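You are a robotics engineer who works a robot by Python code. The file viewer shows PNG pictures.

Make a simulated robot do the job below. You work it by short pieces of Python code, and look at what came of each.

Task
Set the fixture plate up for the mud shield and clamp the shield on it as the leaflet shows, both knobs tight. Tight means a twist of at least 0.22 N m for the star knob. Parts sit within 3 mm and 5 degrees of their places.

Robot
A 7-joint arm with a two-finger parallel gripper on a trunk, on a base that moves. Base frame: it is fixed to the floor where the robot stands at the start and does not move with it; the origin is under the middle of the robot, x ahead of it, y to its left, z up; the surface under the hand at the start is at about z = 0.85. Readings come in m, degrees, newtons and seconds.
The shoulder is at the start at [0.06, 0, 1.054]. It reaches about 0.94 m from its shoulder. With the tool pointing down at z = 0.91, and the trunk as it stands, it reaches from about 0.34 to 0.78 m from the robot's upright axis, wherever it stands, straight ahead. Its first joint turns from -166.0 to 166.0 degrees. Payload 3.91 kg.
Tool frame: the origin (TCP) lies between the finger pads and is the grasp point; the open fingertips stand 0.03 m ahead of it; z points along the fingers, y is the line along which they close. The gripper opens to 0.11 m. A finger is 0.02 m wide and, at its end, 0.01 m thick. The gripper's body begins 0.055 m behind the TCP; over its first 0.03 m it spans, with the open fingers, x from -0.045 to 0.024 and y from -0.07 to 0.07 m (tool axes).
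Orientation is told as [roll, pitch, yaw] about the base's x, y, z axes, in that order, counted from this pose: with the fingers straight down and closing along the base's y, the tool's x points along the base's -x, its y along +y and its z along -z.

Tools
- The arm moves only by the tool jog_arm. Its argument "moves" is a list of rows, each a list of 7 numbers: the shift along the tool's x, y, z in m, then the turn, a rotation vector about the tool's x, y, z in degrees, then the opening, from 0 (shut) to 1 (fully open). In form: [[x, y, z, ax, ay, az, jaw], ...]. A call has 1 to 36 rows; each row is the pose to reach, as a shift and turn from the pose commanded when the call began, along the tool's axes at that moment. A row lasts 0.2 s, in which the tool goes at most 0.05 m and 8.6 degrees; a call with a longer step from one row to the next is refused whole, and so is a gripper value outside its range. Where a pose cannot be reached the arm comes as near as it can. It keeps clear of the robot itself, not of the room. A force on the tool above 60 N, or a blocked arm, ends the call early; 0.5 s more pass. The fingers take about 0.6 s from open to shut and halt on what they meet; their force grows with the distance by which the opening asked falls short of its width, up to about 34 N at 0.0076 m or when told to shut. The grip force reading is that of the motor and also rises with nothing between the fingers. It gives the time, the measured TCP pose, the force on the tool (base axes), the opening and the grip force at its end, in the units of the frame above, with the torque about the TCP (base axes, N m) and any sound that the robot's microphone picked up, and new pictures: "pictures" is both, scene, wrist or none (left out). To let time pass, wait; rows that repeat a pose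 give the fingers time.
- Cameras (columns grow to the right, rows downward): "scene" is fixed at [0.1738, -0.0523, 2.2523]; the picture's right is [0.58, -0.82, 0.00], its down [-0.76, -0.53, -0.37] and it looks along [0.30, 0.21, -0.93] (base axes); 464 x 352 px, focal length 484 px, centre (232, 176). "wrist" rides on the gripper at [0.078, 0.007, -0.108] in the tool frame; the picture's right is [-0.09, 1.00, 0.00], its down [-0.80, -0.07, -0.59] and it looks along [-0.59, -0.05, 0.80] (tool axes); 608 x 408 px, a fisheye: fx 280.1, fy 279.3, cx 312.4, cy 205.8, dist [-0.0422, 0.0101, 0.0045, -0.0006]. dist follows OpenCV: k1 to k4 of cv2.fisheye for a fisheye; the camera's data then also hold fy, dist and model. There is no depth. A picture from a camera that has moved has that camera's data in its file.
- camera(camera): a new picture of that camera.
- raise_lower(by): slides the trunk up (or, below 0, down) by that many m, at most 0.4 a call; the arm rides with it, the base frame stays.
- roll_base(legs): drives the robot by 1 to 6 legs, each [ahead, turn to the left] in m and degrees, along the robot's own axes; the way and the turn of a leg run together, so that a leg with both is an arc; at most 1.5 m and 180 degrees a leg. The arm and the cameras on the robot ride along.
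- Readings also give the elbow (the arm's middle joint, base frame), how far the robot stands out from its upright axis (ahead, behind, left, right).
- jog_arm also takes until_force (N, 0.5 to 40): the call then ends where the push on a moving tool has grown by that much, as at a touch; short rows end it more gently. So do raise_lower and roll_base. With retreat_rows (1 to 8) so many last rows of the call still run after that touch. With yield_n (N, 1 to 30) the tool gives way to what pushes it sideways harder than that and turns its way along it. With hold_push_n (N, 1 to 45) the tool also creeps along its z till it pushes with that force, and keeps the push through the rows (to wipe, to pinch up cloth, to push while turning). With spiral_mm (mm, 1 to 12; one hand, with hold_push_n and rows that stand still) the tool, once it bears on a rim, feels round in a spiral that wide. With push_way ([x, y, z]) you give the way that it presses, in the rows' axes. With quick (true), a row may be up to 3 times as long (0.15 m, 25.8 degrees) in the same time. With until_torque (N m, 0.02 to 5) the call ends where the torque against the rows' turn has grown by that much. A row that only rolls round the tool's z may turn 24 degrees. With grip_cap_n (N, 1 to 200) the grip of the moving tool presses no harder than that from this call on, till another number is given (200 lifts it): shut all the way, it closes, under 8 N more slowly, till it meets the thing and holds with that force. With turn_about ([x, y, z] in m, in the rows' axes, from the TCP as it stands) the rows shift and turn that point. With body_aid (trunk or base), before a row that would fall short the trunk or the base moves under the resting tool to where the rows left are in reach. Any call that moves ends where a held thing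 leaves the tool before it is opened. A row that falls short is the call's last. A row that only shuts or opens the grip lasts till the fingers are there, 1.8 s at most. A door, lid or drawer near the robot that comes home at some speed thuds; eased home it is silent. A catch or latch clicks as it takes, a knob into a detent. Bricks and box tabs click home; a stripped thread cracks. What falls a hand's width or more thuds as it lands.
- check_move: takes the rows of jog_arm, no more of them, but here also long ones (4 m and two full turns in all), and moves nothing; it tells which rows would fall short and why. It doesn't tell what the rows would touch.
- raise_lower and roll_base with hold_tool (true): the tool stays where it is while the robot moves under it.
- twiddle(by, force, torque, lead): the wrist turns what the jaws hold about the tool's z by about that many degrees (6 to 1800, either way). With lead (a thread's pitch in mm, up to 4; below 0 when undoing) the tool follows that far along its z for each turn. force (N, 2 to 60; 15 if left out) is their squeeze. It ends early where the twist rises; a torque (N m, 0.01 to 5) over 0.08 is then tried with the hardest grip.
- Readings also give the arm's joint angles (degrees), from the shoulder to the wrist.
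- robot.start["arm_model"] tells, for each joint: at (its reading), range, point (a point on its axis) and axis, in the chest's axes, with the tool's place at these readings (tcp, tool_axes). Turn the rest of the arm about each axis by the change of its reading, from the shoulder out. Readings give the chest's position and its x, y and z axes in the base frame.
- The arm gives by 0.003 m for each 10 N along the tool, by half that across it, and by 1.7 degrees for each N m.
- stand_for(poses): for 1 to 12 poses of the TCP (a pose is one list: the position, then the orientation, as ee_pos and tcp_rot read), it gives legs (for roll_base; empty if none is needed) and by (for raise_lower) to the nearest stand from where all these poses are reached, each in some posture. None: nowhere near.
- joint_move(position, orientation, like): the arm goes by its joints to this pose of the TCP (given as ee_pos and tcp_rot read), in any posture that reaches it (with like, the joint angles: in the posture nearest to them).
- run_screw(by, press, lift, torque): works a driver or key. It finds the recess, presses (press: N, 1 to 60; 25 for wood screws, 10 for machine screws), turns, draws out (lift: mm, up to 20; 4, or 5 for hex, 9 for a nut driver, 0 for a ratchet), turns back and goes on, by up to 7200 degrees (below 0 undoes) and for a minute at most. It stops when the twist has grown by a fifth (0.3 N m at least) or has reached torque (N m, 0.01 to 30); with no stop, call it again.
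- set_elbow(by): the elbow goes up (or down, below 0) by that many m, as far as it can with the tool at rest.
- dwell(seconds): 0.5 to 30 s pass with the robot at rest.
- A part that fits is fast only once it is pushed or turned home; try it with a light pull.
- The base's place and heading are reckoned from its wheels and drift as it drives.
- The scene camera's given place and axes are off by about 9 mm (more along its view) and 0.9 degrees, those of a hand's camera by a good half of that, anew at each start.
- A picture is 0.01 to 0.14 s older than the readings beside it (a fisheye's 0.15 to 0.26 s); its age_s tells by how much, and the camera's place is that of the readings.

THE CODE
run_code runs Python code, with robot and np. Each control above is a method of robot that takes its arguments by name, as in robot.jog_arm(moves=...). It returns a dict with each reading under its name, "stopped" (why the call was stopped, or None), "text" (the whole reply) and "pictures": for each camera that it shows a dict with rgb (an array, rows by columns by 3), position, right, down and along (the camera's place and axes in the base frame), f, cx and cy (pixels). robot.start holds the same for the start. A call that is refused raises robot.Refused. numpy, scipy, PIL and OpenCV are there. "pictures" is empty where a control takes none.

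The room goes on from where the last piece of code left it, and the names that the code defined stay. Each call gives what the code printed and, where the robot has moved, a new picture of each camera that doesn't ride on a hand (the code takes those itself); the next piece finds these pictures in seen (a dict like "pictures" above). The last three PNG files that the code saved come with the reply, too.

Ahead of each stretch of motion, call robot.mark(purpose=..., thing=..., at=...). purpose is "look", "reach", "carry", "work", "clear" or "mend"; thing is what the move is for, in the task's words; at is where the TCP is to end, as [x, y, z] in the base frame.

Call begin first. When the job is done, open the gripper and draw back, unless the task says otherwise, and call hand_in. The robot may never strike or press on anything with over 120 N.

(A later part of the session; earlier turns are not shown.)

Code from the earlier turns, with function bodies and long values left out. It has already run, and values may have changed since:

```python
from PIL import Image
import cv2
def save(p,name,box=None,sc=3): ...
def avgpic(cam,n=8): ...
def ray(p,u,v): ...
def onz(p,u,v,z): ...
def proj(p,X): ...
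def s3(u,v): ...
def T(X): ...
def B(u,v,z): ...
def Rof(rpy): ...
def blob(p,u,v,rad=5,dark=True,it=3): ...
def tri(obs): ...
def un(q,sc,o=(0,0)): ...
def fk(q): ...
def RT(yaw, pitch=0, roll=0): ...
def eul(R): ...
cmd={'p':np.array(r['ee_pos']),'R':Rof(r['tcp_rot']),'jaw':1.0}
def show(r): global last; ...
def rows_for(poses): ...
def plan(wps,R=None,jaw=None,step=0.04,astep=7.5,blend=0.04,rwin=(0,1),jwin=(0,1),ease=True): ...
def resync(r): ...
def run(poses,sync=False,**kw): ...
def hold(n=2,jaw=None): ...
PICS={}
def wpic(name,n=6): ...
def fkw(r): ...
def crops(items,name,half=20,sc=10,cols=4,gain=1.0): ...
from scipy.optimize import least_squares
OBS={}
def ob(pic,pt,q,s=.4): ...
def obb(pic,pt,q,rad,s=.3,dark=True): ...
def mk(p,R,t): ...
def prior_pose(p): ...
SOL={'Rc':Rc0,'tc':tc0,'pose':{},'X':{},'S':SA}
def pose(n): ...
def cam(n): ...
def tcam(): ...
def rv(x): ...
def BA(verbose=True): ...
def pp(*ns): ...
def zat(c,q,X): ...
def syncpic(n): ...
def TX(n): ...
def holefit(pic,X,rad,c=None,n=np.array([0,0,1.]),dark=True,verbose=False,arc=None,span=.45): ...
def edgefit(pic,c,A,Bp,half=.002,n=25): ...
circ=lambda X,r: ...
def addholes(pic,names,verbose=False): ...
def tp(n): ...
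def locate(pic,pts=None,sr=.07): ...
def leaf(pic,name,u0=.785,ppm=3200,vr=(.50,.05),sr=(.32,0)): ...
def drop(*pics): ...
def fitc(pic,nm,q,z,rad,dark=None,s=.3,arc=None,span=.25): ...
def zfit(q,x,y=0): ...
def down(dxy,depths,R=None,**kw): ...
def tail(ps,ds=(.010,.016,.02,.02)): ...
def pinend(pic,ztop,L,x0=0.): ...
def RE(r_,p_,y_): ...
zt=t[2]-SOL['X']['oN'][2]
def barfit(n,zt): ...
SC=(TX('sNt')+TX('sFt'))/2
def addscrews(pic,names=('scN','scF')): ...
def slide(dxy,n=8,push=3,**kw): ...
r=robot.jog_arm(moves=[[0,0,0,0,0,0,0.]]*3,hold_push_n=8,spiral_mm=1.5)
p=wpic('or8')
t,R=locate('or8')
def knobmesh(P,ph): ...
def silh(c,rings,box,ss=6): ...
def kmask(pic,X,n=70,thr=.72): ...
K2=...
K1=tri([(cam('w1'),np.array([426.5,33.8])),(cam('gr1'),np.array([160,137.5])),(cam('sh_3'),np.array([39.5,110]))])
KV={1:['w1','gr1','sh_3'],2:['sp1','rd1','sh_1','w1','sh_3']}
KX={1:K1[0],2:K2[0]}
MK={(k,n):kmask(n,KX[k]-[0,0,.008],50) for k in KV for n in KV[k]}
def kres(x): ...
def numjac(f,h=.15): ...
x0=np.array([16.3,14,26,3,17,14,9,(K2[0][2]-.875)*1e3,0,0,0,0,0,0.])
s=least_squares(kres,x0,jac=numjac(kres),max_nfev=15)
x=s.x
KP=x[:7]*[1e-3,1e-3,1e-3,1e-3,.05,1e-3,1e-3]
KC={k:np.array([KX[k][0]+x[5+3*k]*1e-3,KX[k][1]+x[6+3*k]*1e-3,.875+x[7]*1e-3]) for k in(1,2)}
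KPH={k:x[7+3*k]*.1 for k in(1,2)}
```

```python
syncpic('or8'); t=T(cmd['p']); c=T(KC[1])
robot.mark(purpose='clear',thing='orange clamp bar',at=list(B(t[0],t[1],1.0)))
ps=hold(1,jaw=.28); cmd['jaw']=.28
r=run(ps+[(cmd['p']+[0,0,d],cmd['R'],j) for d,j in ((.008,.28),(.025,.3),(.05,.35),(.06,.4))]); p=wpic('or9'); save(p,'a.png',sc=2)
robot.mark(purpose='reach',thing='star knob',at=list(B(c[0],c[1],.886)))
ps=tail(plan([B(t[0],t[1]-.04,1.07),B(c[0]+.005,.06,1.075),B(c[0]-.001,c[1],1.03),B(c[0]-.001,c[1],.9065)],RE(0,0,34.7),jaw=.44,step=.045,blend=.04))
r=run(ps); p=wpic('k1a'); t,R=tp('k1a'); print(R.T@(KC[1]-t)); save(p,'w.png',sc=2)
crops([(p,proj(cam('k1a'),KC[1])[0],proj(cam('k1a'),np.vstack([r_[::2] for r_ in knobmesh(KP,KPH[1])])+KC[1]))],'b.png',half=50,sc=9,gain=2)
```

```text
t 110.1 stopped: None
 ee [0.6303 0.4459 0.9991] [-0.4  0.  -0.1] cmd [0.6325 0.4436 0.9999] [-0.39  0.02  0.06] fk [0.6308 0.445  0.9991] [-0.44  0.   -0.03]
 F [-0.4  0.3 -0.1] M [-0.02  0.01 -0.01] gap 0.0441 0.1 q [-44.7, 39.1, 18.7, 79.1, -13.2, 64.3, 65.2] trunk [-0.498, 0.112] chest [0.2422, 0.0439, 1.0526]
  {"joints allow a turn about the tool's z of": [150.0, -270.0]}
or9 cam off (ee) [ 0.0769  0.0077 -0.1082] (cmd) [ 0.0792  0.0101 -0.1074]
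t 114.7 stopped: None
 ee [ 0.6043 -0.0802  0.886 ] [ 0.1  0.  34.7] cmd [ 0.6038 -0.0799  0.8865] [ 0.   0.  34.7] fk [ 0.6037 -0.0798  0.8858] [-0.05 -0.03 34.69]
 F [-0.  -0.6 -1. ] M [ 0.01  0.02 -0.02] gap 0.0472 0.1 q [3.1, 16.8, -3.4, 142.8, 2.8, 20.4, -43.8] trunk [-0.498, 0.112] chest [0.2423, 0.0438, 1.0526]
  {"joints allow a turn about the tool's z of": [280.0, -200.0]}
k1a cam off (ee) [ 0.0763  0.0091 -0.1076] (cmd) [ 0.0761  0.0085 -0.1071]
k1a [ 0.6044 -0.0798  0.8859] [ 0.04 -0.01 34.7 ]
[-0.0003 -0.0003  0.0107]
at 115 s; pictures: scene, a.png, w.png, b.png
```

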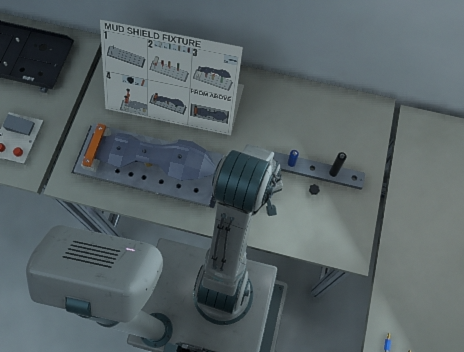

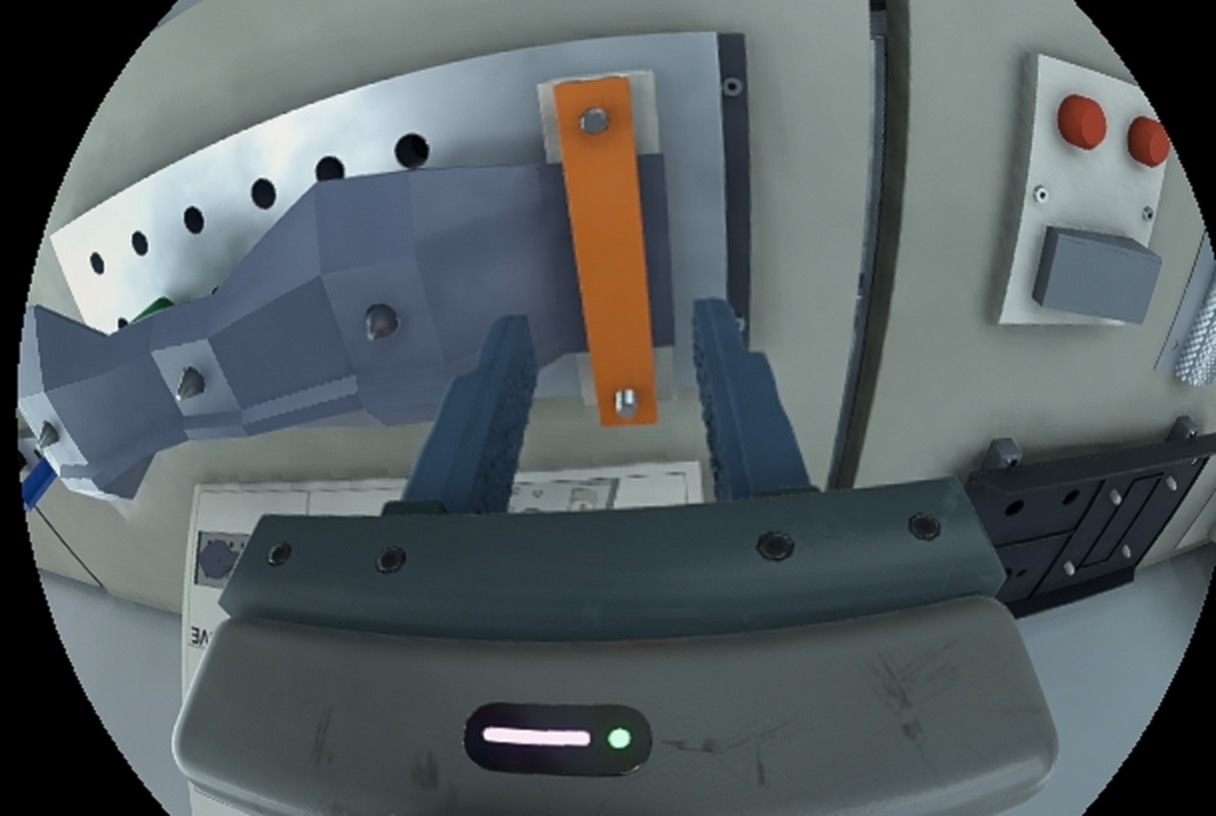

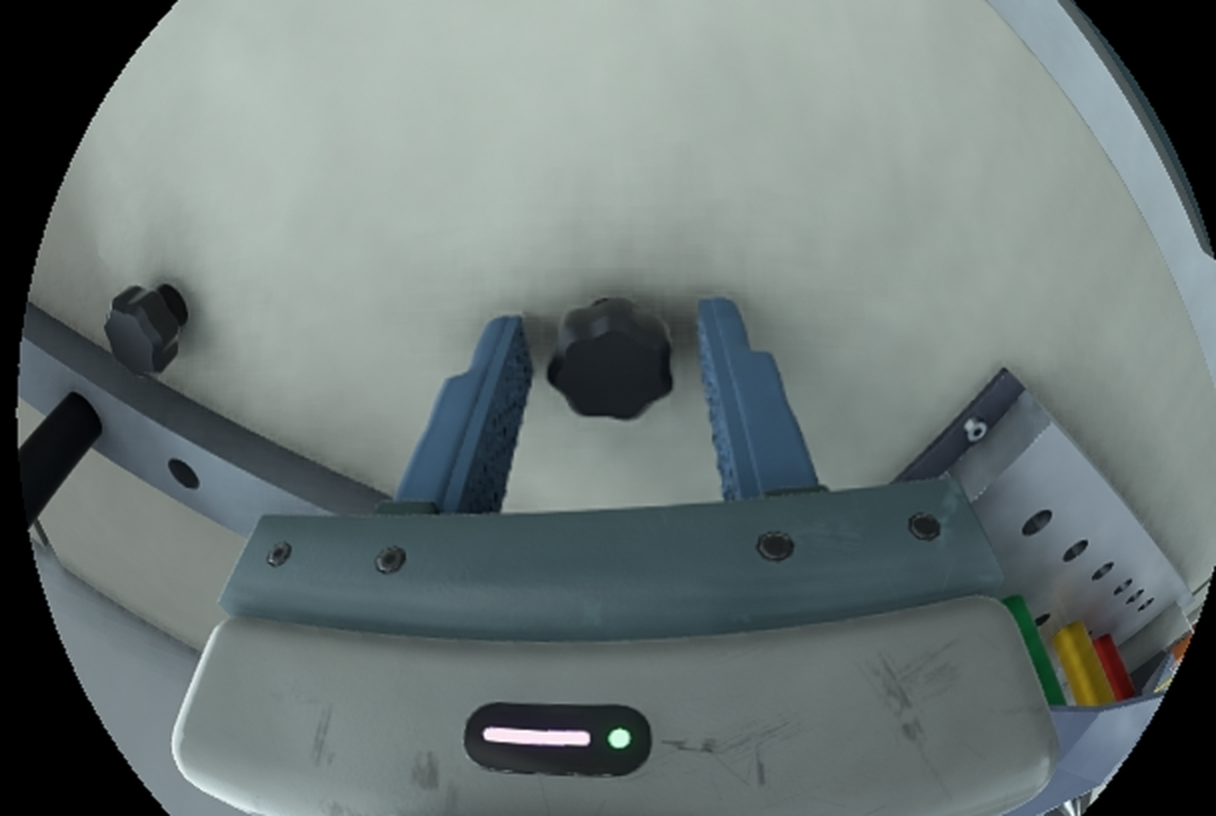

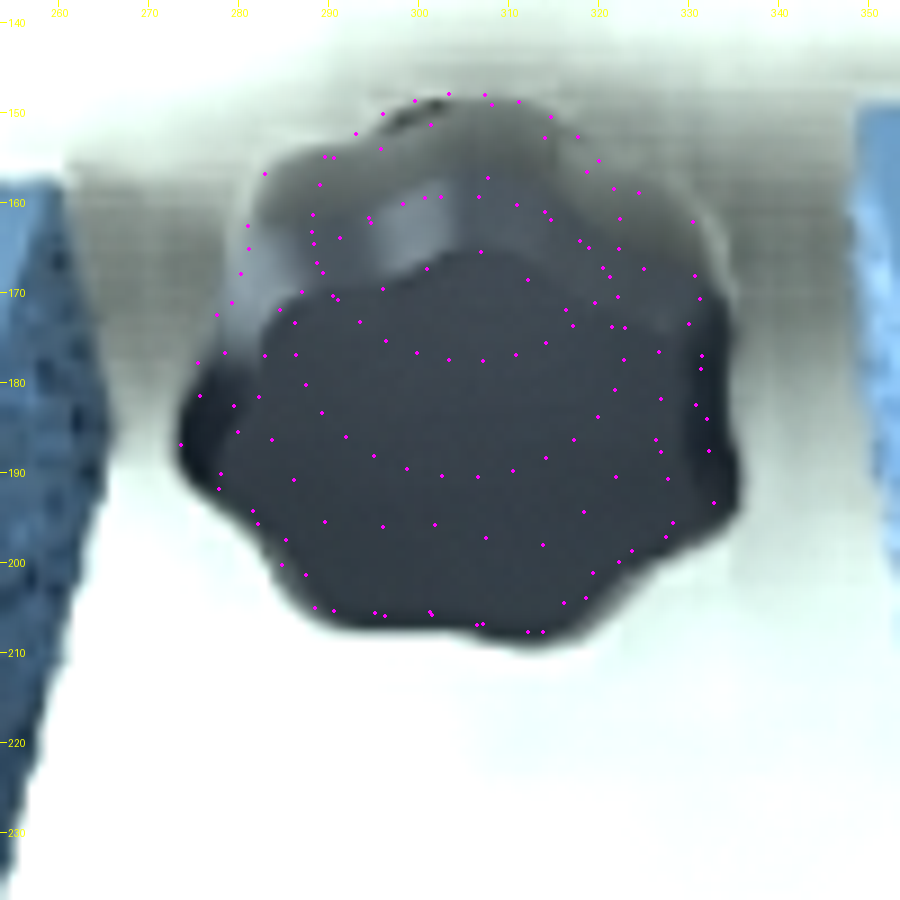

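```python
r=run(hold(1,jaw=0.)); p=wpic('k1b')
S=TX('sFt'); t=T(cmd['p'])
robot.mark(purpose='carry',thing='star knob',at=list(B(S[0],S[1],.963)))
ps=tail(plan([B(t[0],t[1],1.03),B(t[0]+.01,.04,1.08),B(S[0]-.0003,S[1],1.075),B(S[0]-.0003,S[1],.991)],RE(0,0,90),step=.045,blend=.05,rwin=(.12,.9)))
r=run(ps); p=wpic('k1c'); t,R=tp('k1c'); print(R.T@(SOL['X']['sFt']-t)); save(p,'w.png',sc=2.5)
crops([(PICS[n],(305,180)) for n in('k1a','k1b','k1c')],'b.png',half=42,sc=6,gain=2)
```

```text
t 115.7 stopped: None
 ee [ 0.6044 -0.08    0.8858] [ 0.1  0.  34.7] cmd [ 0.6038 -0.0799  0.8865] [ 0.   0.  34.7] fk [ 0.6034 -0.0799  0.8853] [ 0.01  0.04 34.59]
 F [ 0.6 -0.2  0.1] M [-0.01  0.    0.  ] gap 0.0321 33.8 q [3.1, 16.9, -3.4, 142.8, 2.8, 20.4, -43.7] trunk [-0.498, 0.112] chest [0.2423, 0.0437, 1.0526]
  {'mean force': [0.27, -0.16, 0.12], "joints allow a turn about the tool's z of": [280.0, -200.0]}
k1b cam off (ee) [ 0.0762  0.009  -0.1076] (cmd) [ 0.0758  0.0085 -0.1069]
t 120.2 stopped: None
 ee [0.6875 0.4425 0.9698] [ 0.  -0.1 90.1] cmd [0.6875 0.443  0.971 ] [ 0.  0. 90.] fk [0.6887 0.4431 0.9702] [-0.02 -0.24 90.11]
 F [0.6 0.5 0.3] M [-0.01  0.   -0.01] gap 0.0321 33.6 q [-39.2, 46.1, 22.1, 72.2, -17.3, 64.7, -27.8] trunk [-0.498, 0.112] chest [0.2423, 0.044, 1.0526]
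  {"joints allow a turn about the tool's z of": [240.0, -160.0]}
k1c cam off (ee) [ 0.0755  0.0051 -0.1081] (cmd) [ 0.076   0.005  -0.1069]
k1c [0.6883 0.4432 0.9699] [-0.01 -0.16 90.11]
[0.0003 0.0005 0.0432]
at 120 s; pictures: scene, w.png, b.png
```

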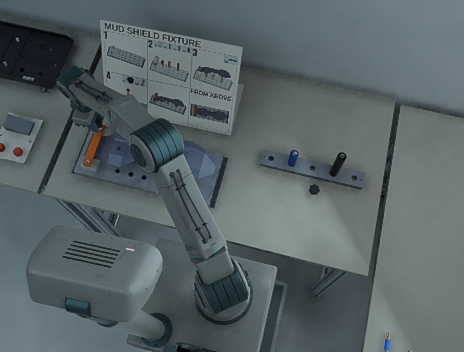

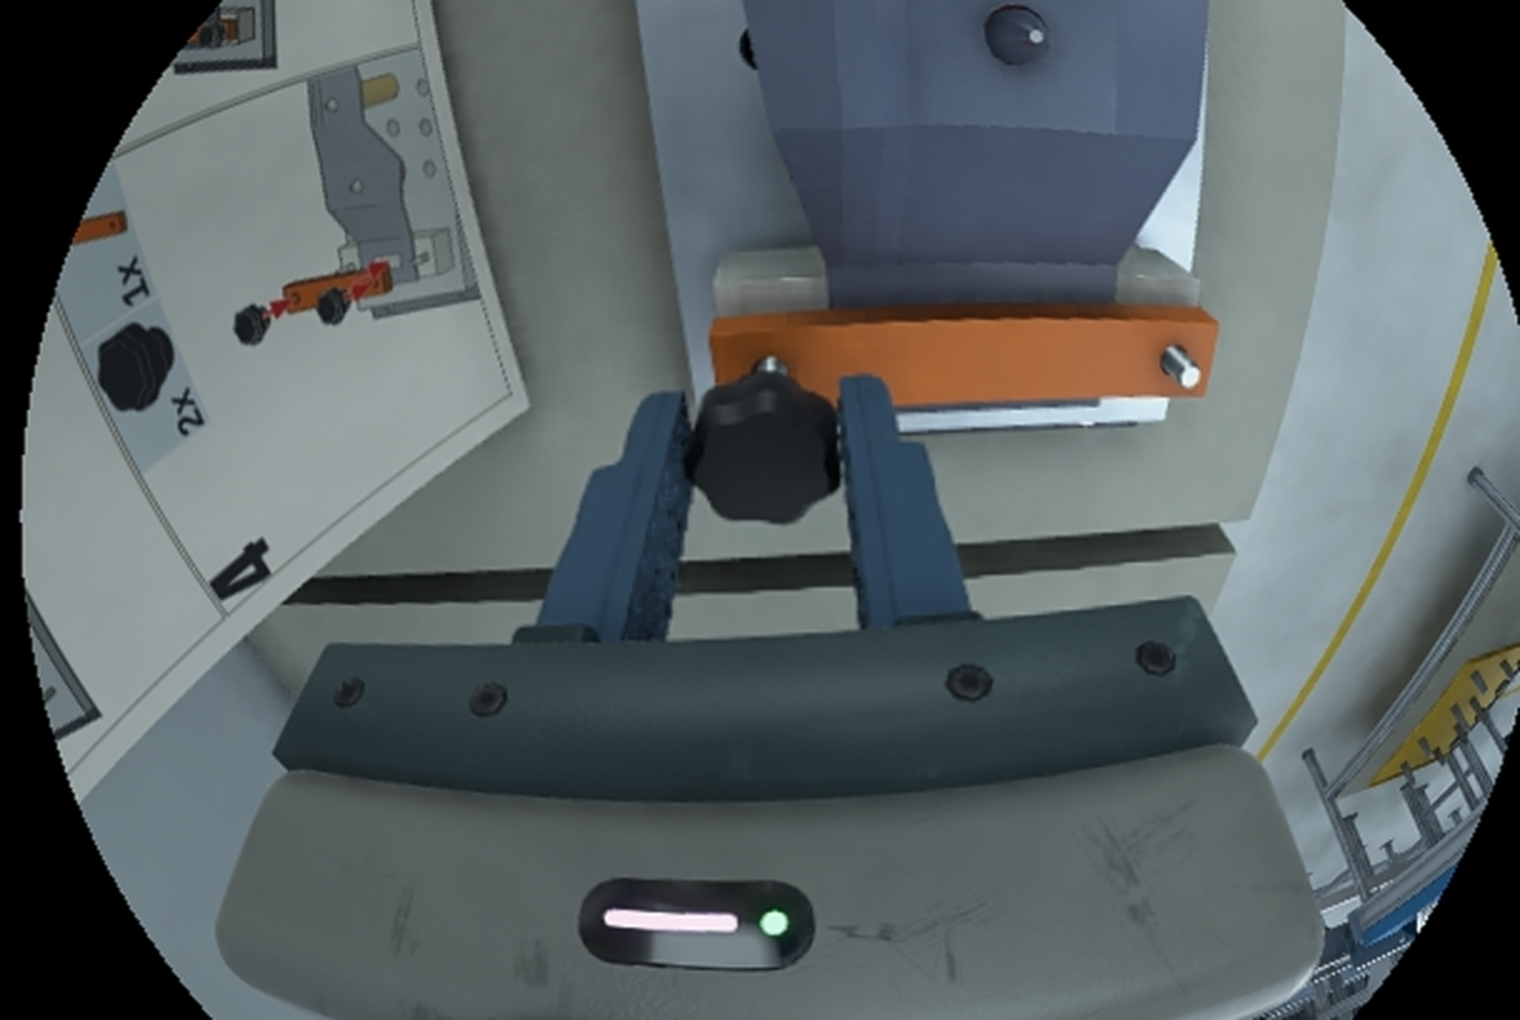

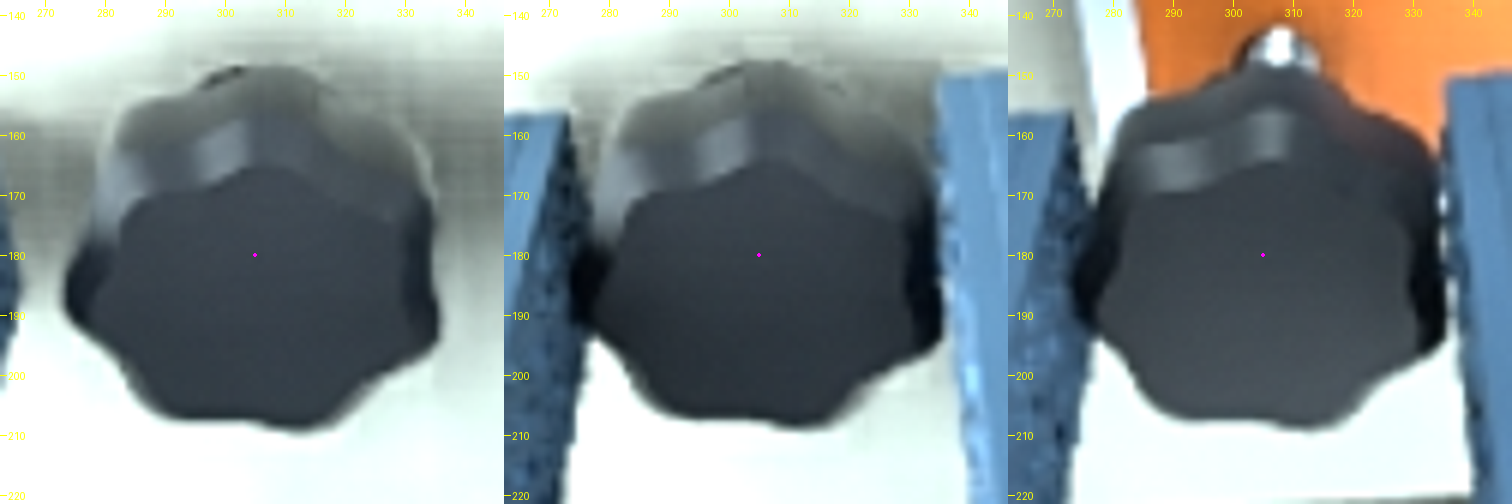

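```python
def knobmesh(P,ph):
    Rt,Rv,H,hc,ts,hs,rh=P; th=np.linspace(0,2*np.pi,57)[:-1]; f=np.sin(3.5*th)**2; rr=Rt-(Rt-Rv)*f
    ring=lambda r,z:np.stack([r*np.cos(th+ph),r*np.sin(th+ph),z+0*th],1)
    return [ring(rr*ts,0),ring(rr,-hc),ring(rr,-hs),ring(rh,-hs),ring(rh,-H)]
its=[]; fitc('k1c','sNt',un((1190,376),2.5),.9267,.003,dark=False,s=.4,span=.4)
ob('k1c','tr',blob(p,*un((1036,36),2.5),4,dark=False),.3); ob('sh_5','tr',(280,11.7),.3); ob('sh_6','tr',un((474,66),4,(180,0)),.5); ob('or3','tr',(168.9,192.5),.6); ob('or6','tr',(154.4,214.8),.6)
ob('or3','ty',(68,223.8),.5); ob('or6','ty',(53.3,244.3),.5); ob('sh_6','ty',un((517,543),4,(180,0)),.4); ob('sh_5','ty',(300.8,219.2),.5)
addholes('sh_6',['h23','h24','h25']); addholes('or9',['h03','h04','h05','h06']); fitc('or9','sNt',un((594,121),2),.9267,.003,dark=None,s=.5,span=.4); ob('or9','sFt',un((626,409),2),.7)
drop('or4','or5','or7','or8'); BA(False); pp('sNt','sFt','tr','ty'); tc_=tcam(); t,R=tp('k1c'); print('stud in tool',R.T@(SOL['X']['sFt']-t))
def knobinhand(pic,ztop,ph0=None,free=False):
    box=(265,140,80); g=PICS[pic]['rgb'][140:220,265:345]; G=cv2.resize(g.astype(np.float32),None,fx=4,fy=4,interpolation=cv2.INTER_CUBIC)
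    from scipy.ndimage import map_coordinates
    def rings(x): 
        P=KP.copy(); P[0]=x[3]*1e-3; P[1]=x[4]*1e-3; P[5]=x[5]*1e-3
        return [r_*[1,1,-1]+[x[0]*1e-3,x[1]*1e-3,ztop] for r_ in knobmesh(P,x[2]*.1)]
    cen=np.array([304.,180]); angs=np.radians(np.r_[np.arange(30,152,3),np.arange(228,320,3)]); rr=np.arange(20,40,.1)
    E=[]
    for a in angs:
        q=cen+rr[:,None]*[np.cos(a),np.sin(a)]; v=np.array([map_coordinates(PICS[pic]['rgb'][...,k],[q[:,1],q[:,0]],order=1) for k in range(3)]); d=np.convolve(np.diff(v[0]),np.ones(9)/9,'same'); i=np.argmax(d>.6*d.max()); w=np.clip(d-.3*d.max(),0,None)*(np.abs(np.arange(len(d))-i-4)<16); E.append((w*(rr[1:]+rr[:-1])/2).sum()/w.sum())
    E=np.array(E)
    def f(x):
        s_=silh(tc_,rings(x),box); out=[]
        for a in angs:
            q=cen+rr[:,None]*[np.cos(a),np.sin(a)]-box[:2]; out.append(20+map_coordinates(s_,[q[:,1],q[:,0]],order=1).sum()*.1)
        return np.r_[(np.array(out)-E)/.5,(x[3]-16.3)/.2,(x[4]-14)/.4,(x[5]-12.2)/.4]
    x0=np.array([0,0,0,16.3,14,12.2]); cs=[]
    for ph in np.arange(0,9,.75): x0[2]=ph; cs.append((f(x0)**2).sum())
    x0[2]=np.argmin(cs)*.75
    s=least_squares(f,x0,jac=numjac(f),loss='soft_l1',max_nfev=15); print(pic,'knob',s.x.round(2),round(s.cost,1)); return s.x,rings(s.x)
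x,rg=knobinhand('k1c',.0107)
crops([(p,(305,175),np.r_[proj(tc_,np.vstack([r_[::2] for r_ in rg])),proj(cam('k1c'),circ(SOL['X']['sFt']-[0,0,.0087],.004))])],'b.png',half=42,sc=11,gain=1.8)
crops(its,'a.png',half=12,sc=14)
```

```text
k1c sNt [0.5757 0.4433 0.9267] 3.02
or9 sNt [0.5754 0.4444 0.9267] 4.15
cost 148.6 dof 448 rot deg [-1.27 -0.67  0.12] tc [ 0.0778  0.0126 -0.1057] sd mm [0.26 0.17 1.05] finger [-0.06  1.36 -0.25]
  big sh_1 {'s_C': array([0.3, 1.3])}
sNt [0.5756 0.4439 0.9268] [0.3 0.2 1.1]
sFt [0.6877 0.4431 0.9268] [0.3 0.3 1.1]
tr [0.6313 0.3607 0.9487] [0.3 0.2 1.1]
ty [0.6304 0.2751 0.9734] [0.3 0.4 1.1]
k1c [0.6882 0.4436 0.9701] [-0.01 -0.16 90.07]
stud in tool [0.0006 0.0005 0.0433]
k1c knob [-0.35  0.01  2.03 16.86 14.88 11.96] 16.4
at 120 s; pictures: b.png, a.png
```

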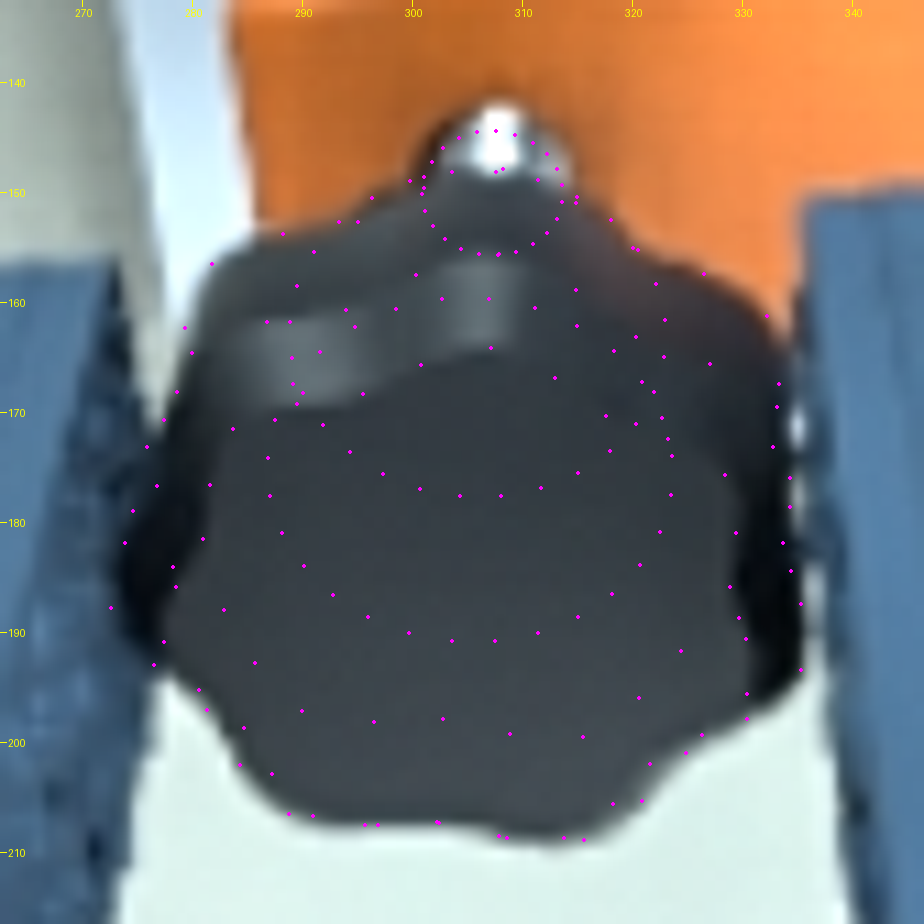

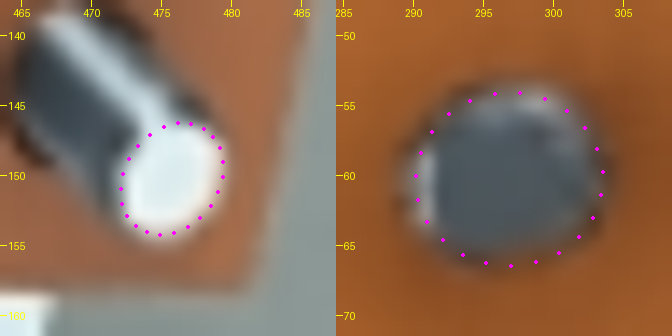

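```python
r=down((0,-.0007),[.0015,.003,.0045,.006,.0075,.009,.0105,.012,.0135,.015],until_force=3)
def locF(n):
    global its; its=[]; p=wpic(n); c=cam(n)
    fitc(n,'sNt',proj(c,SOL['X']['sNt'])[0],.9268,.003,dark=False,s=.4,span=.4); ob(n,'tr',blob(p,*proj(c,SOL['X']['tr'])[0],4.5,dark=False),.3); its.append((p,OBS[(n,'tr')][0]))
    t,R=locate(n); print('stud in tool',R.T@(SOL['X']['sFt']-t)); return p
p=locF('k1d'); x,rg=knobinhand('k1d',.0107)
crops([(p,(305,175))]+its,'b.png',half=42,sc=6,gain=1.5)
```

```text
t 122.5 stopped: stopped in row 9: the force on the tool changed by as much as was asked; the commanded pose now lies on the row's line, as far along as the tool got
 ee [0.6877 0.4439 0.9589] [ 0.   0.  90.1] cmd [0.6875 0.4423 0.9589] [ 0.  0. 90.] fk [0.6874 0.4423 0.9597] [-0.07 -0.14 90.24]
 F [ 0.3 -0.6  0.9] M [-0.01 -0.04  0.02] gap 0.0321 33.9 q [-39.3, 46.6, 21.9, 73.1, -17.6, 63.4, -27.6] trunk [-0.498, 0.112] chest [0.2422, 0.0438, 1.0526]
  {"joints allow a turn about the tool's z of": [240.0, -160.0], 'stopped in row 9': "the force on the tool changed by as much as was asked; the commanded pose now lies on the row's line, as far along as the tool got"}
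k1d cam off (ee) [ 0.0772  0.0063 -0.1085] (cmd) [ 0.0756  0.0061 -0.1085]
k1d sNt [0.5753 0.445  0.9268] 3.13
locate k1d 2 cost 2.1 shift mm [-0.47 -0.68 -0.65] [-0.  -0.2 -0.2]
k1d [0.6874 0.4431 0.9585] [-0.04 -0.05 90.14]
stud in tool [ 0.     -0.0002  0.0317]
k1d knob [-0.24 -0.04  1.96 16.98 14.87 11.54] 115.5
at 123 s; pictures: scene, b.png
```

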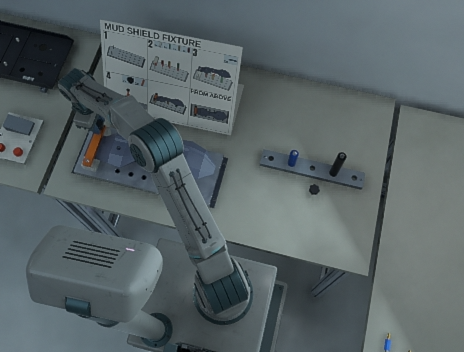

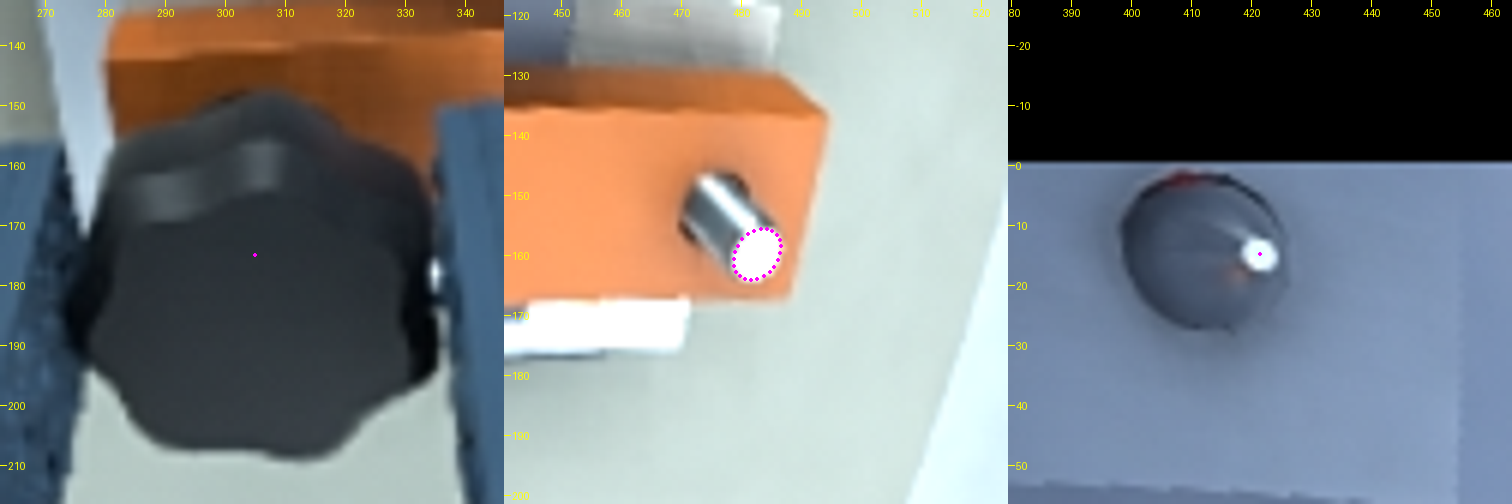

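```python
robot.mark(purpose='work',thing='star knob',at=list(B(S[0],S[1],.955)))
def roll(angs,jaw=None,dz=0.,**kw):
    jaw=cmd['jaw'] if jaw is None else jaw
    r=robot.jog_arm(moves=[[0,0,float(dz*a/angs[-1]),0,0,float(a),jaw] for a in angs],**kw)
    cmd['jaw']=jaw
    if r['stopped']:
        e=eul(Rof(r['tcp_rot'])); cmd['R']=RE(0,0,e[2])
    else: cmd['R']=cmd['R']@rv([0,0,np.radians(angs[-1])]); cmd['p']=cmd['p']-[0,0,dz]
    if 'hold_push_n' in kw: cmd['p'][2]=r['ee_pos'][2]
    show(r); return r
r=roll([0,8,25,45,65,85,105,125,145,165,180],hold_push_n=3,until_torque=.15)
p=wpic('k1e'); save(p,'w.png',sc=2)
```

```text
t 125.2 stopped: None
 ee [0.6864 0.4435 0.9599] [ -0.4   0.  -90.1] cmd [0.6875 0.4423 0.9599] [  0.   0. -90.] fk [0.688  0.443  0.9588] [ -0.23  -0.04 -90.09]
 F [ 0.1 -1.   2.6] M [-0.06 -0.01  0.01] gap 0.0321 34.3 q [-62.3, 46.5, -18.4, 72.5, 15.0, 63.5, 132.5] trunk [-0.498, 0.112] chest [0.2423, 0.0437, 1.0527]
  {"joints allow a turn about the tool's z of": [60.0, -340.0]}
k1e cam off (ee) [ 0.0794  0.0087 -0.1074] (cmd) [ 0.0805  0.0076 -0.1074]
at 125 s; pictures: scene, w.png
```

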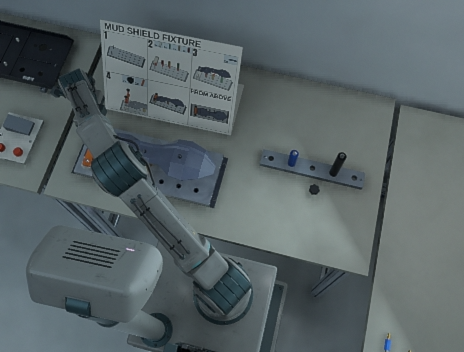

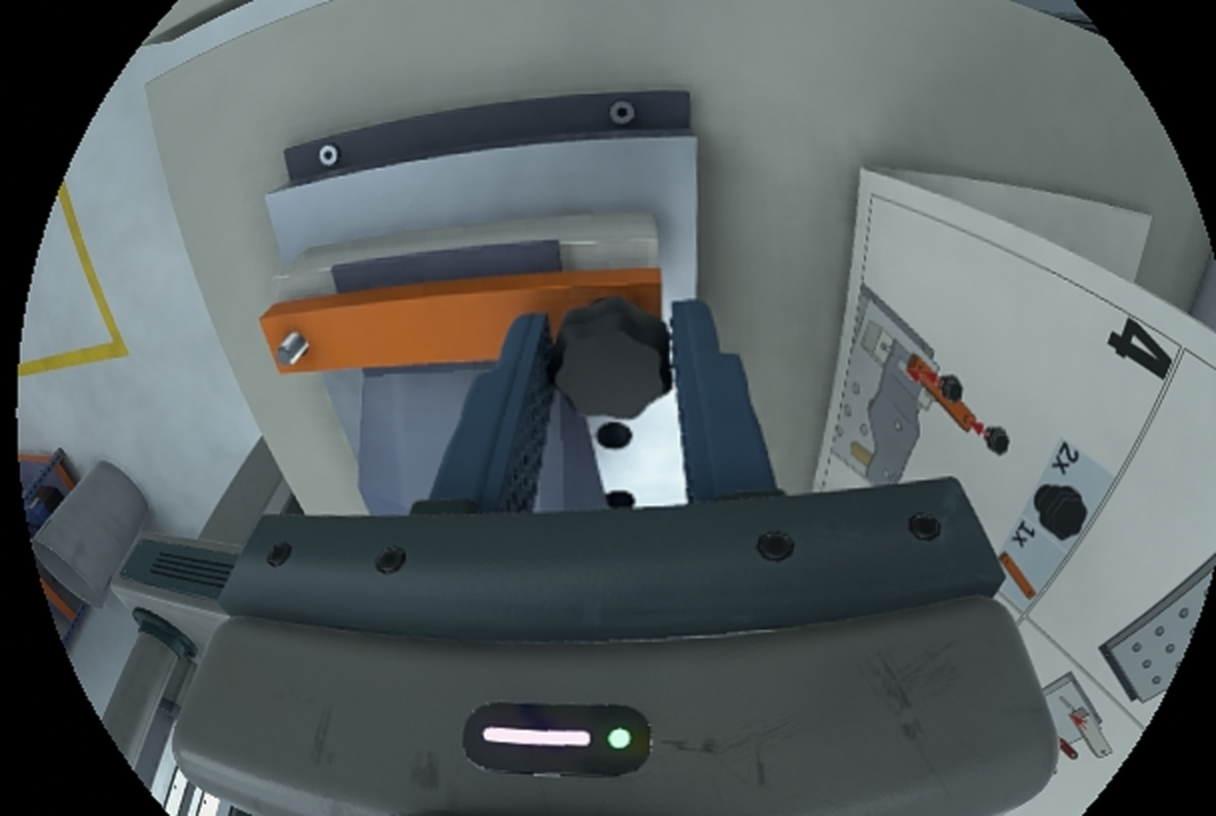

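```python
its=[]
def scr(pic,names=('scN','scF')):
    for nm in names:
        q=blob(PICS[pic],*proj(cam(pic),SOL['X'][nm])[0],3.0); ob(pic,nm,q,.35); its.append((PICS[pic],q))
scr('k1e'); addholes('k1e',['h21']); ob('k1e','sNt',un((284,353),2),.7); its.append((p,OBS[('k1e','sNt')][0])); crops(its,'a.png',half=12,sc=12)
t,R=locate('k1e'); print('stud in tool',R.T@(SOL['X']['sFt']-t))
r=robot.twiddle(by=720,force=15,lead=1.25); show(r); print(r['text'])
p=wpic('k1f'); save(p,'w.png',sc=2)
```

```text
locate k1e 4 cost 158.6 shift mm [ 0.66 -0.73 -0.17] [0.4 0.7 2.6]
k1e [0.6875 0.4427 0.9594] [ -0.37   0.03 -89.91]
stud in tool [0.0004 0.0004 0.0325]
t 155.0 stopped: None
 ee [0.6882 0.4436 0.956 ] [ -0.9   0.1 -90.7] cmd [0.6875 0.4423 0.9599] [  0.   0. -90.] fk [0.6887 0.4423 0.9565] [ -0.87  -0.06 -90.66]
 F [-0.5 -0.5 -0.2] M [-0.05 -0.01 -0.03] gap 0.0505 0.1 q [-61.6, 46.7, -17.7, 72.3, 15.0, 63.8, 132.9] trunk [-0.498, 0.112] chest [0.2422, 0.044, 1.0526]
  {'mean force': [-0.31, 0.41, 0.78], 'fingers rolled': 720.0, 'strokes': 5}
time: 155.0
ee_pos: [0.4835, 0.6608, 0.956]
tcp_rot: [-0.9, 0.1, -69.7]
force: [-0.3, -0.6, -0.2]
mean force: [-0.31, 0.41, 0.78]
wrist_torque: [-0.04, -0.03, -0.03]
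finger_gap: 0.0505
finger_force: 0.1
joint angles: [-61.6, 46.7, -17.7, 72.3, 15.0, 63.8, 132.9]
elbow: [0.3498, 0.3616, 1.2918]
trunk travel left (down, up): [-0.498, 0.112]
robot x, y, heading: [0.2419, 0.0416, 20.9]
stands out: [0.505, 0.25, 0.593, 0.258]
chest position: [0.2422, 0.044, 1.0526]
chest axes: [[0.9343, 0.3564, -0.0001], [-0.3564, 0.9343, -0.0003], [-0.0001, 0.0003, 1.0]]
fingers rolled: 720.0
strokes: 5
k1f cam off (ee) [ 0.0796  0.0068 -0.1089] (cmd) [ 0.0809  0.0075 -0.105 ]
at 155 s; pictures: scene, a.png, w.png
```

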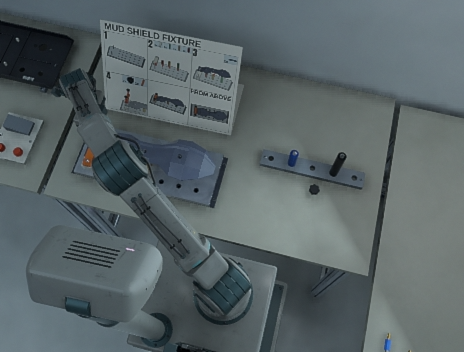

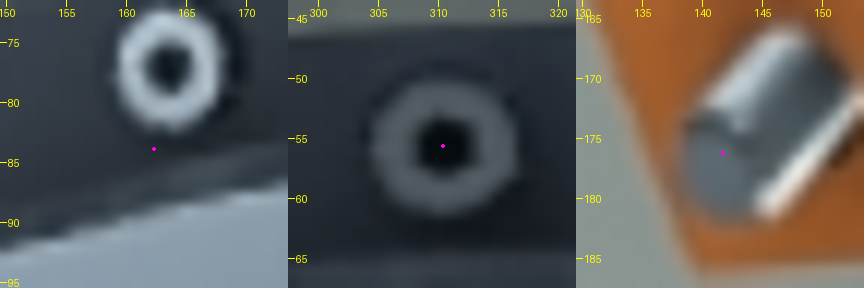

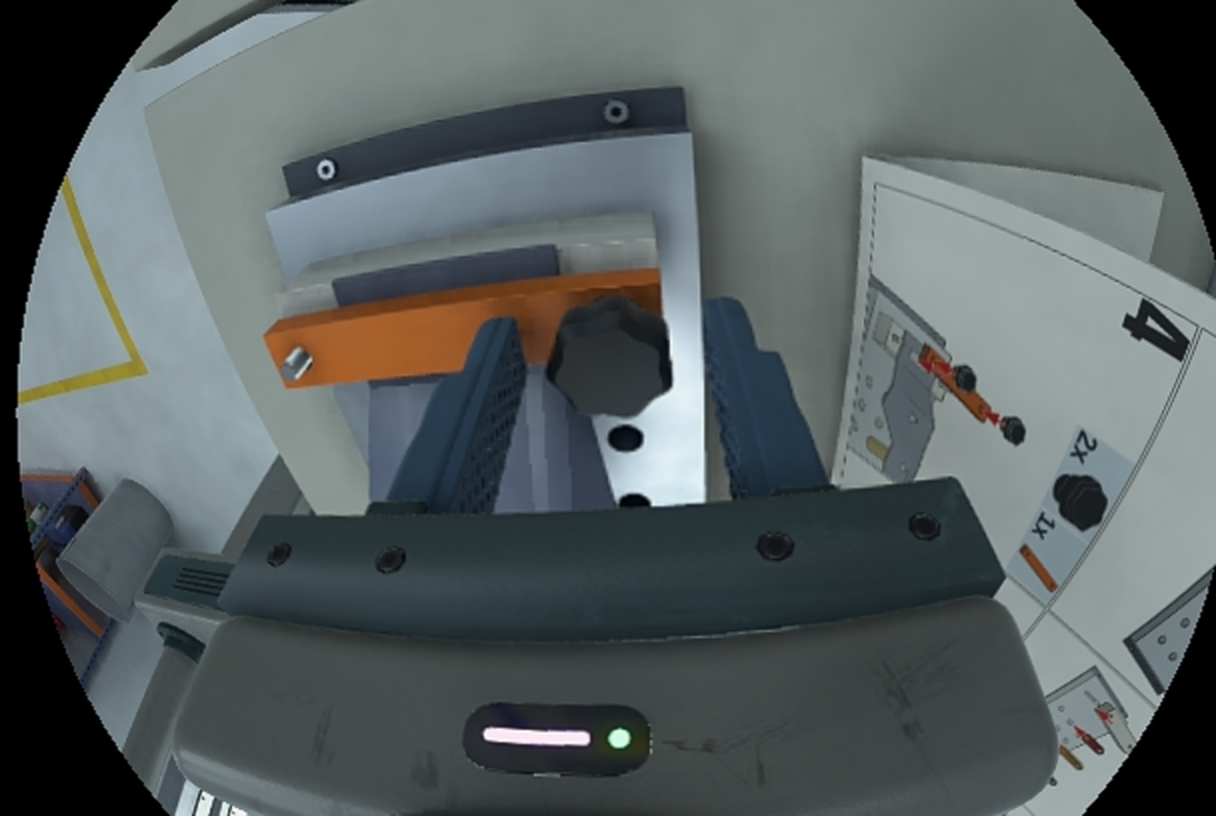

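```python
its=[]
for n,a,b,s_ in(('k1e',(328,155),(621,112),(141.3,177.6)),('k1f',(325,170),(616,111),None)):
    obb(n,'scN',un(a,2),3); obb(n,'scF',un(b,2),4); addholes(n,['h21']); its+=[(PICS[n],OBS[(n,'scN')][0]),(PICS[n],OBS[(n,'scF')][0])]
ob('k1e','sNt',(141.5,177.6),.6); ob('k1f','sNt',un((289.5,369),2),.8); its.append((PICS['k1f'],OBS[('k1f','sNt')][0]))
for n in('sp4','sp5','or3','or6','sp9'):
    for nm in('scN','scF'):
        if (n,nm) in OBS: obb(n,nm,OBS[(n,nm)][0],3.3 if n!='sp9' else 5)
BA(False); pp('scN','scF','sNt','sFt'); tc_=tcam()
def knobz(n,stud):
    t,R=pose(n); x,rg=knobinhand(n,.0107); c=cam(n); q=proj(tc_,[x[0]*1e-3,x[1]*1e-3,.0107+.005])[0]; z,e=zat(c,q,SOL['X'][stud]); print(n,T(t),eul(R).round(2),'knob top',round(z+.005,4),'off',round(e*1e3,2)); its.append((PICS[n],(305,180),proj(tc_,np.vstack([r_[::2] for r_ in rg]))))
crops(its,'a.png',half=12,sc=10,cols=5); its=[]
for n in('k1d','k1e','k1f'): knobz(n,'sFt')
crops(its,'b.png',half=42,sc=6,gain=1.5)
```

```text
cost 287.2 dof 468 rot deg [-1.26 -0.67  0.09] tc [ 0.0779  0.0126 -0.1059] sd mm [0.25 0.16 1.05] finger [-0.05  1.48 -0.22]
  big sp3 {'scN': array([-1.2, -0.2])}
  big sh_1 {'s_C': array([0.3, 1.3])}
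  big or1 {'tblue': array([0.2, 1. ])}
  big k1f {'sNt': array([-0.8,  1.2])}
scN [0.5719 0.4987 0.8558] [0.3 0.2 1.1]
scF [0.6924 0.4976 0.8558] [0.3 0.3 1.1]
sNt [0.5755 0.4442 0.9268] [0.2 0.2 1.1]
sFt [0.6876 0.4433 0.9268] [0.3 0.3 1.1]
k1d knob [-0.18  0.03  1.93 17.04 14.97 11.27] 116.6
k1d [0.6877 0.4434 0.9589] [-0.05 -0.04 90.15] knob top 0.9485 off 0.09
k1e knob [-0.35 -0.16  1.84 17.06 14.84 12.27] 171.7
k1e [0.6879 0.443  0.9594] [ -0.33  -0.   -88.03] knob top 0.9497 off 0.16
k1f knob [ 0.61 -0.09  1.7  17.39 15.17 11.08] 245.8
k1f [0.6881 0.4429 0.9569] [ -0.89   0.02 -90.72] knob top 0.9458 off 0.17
at 155 s; pictures: a.png, b.png
```

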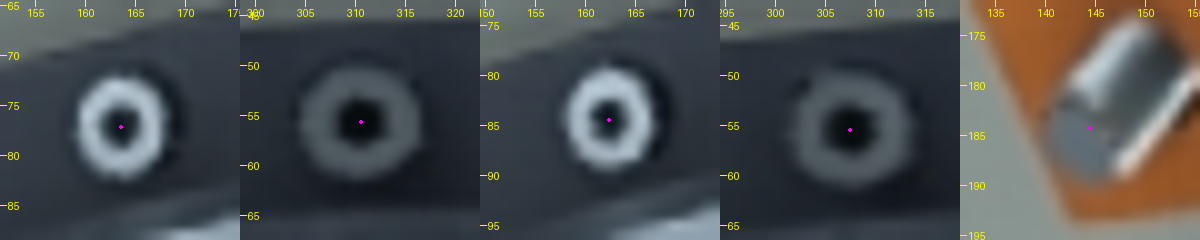

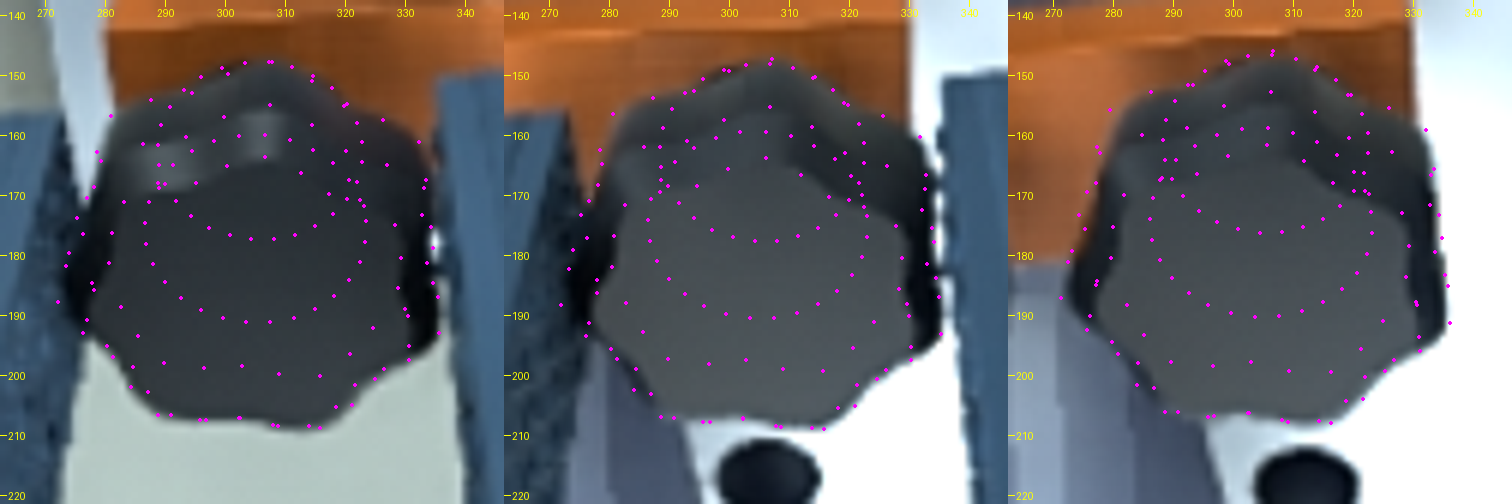

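```python
drop('k1e'); BA(False); locate('k1f'); syncpic('k1f'); S=TX('sFt')
r=run([(B(S[0]+.0002,S[1],.9567),RE(0,0,-90.7),.46)]*2)
r=robot.twiddle(by=400,force=15,lead=1.25); show(r)
p=wpic('k1g'); its=[]; scr('k1g'); addholes('k1g',['h21']); locate('k1g',sr=.3); knobz('k1g','sFt'); save(p,'w.png',sc=2)
```

```text
cost 157.7 dof 460 rot deg [-1.27 -0.68  0.11] tc [ 0.0779  0.0126 -0.1058] sd mm [0.25 0.16 1.05] finger [-0.06  1.44 -0.24]
  big sp3 {'scN': array([-1.2, -0.2])}
  big sh_1 {'s_C': array([0.3, 1.3])}
  big k1f {'sNt': array([-0.7,  1.1])}
locate k1f 4 cost 3.1 shift mm [ 0.01 -0.51  0.78] [0.  0.1 0.4]
k1f [0.6881 0.4429 0.957 ] [ -0.9    0.04 -90.66]
t 155.8 stopped: None
 ee [0.6883 0.4431 0.9567] [ -0.1   0.1 -90.5] cmd [0.6879 0.4433 0.9567] [  0.    0.  -90.7] fk [0.6869 0.4418 0.9556] [ -0.2    0.05 -90.59]
 F [0.1 0.3 0.2] M [ 0.01  0.02 -0.02] gap 0.0505 0.1 q [-62.1, 46.3, -17.9, 73.3, 14.7, 62.7, 133.1] trunk [-0.498, 0.112] chest [0.2422, 0.0439, 1.0526]
  {"joints allow a turn about the tool's z of": [60.0, -350.0]}
t 173.8 stopped: None
 ee [0.6873 0.4426 0.9557] [   0.     0.  -131.2] cmd [0.6879 0.4433 0.9567] [  0.    0.  -90.7] fk [0.6876 0.4413 0.9548] [  -0.03   -0.01 -131.14]
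 F [-0.5 -0.   0. ] M [ 0.03  0.01 -0.01] gap 0.0505 0.1 q [-67.0, 47.8, -26.8, 73.4, 21.9, 63.8, 169.2] trunk [-0.498, 0.112] chest [0.2422, 0.0439, 1.0526]
  {'mean force': [-0.28, -0.38, 0.22], 'fingers rolled': 400.0, 'strokes': 3}
k1g cam off (ee) [ 0.0789  0.0053 -0.1072] (cmd) [ 0.078   0.0053 -0.1062]
h21 [-1.73  0.81  0.  ] 9.1 skipped
locate k1g 2 cost 0.3 shift mm [0.13 0.38 0.04] [0.2 0.1 0.2]
k1g [0.6871 0.443  0.9554] [  -0.05    0.05 -131.13]
k1g knob [ 0.09 -0.    0.69 16.01 14.62 14.92] 176.4
k1g [0.6871 0.443  0.9554] [  -0.05    0.05 -131.13] knob top 0.9455 off 0.14
at 174 s; pictures: scene, w.png
```

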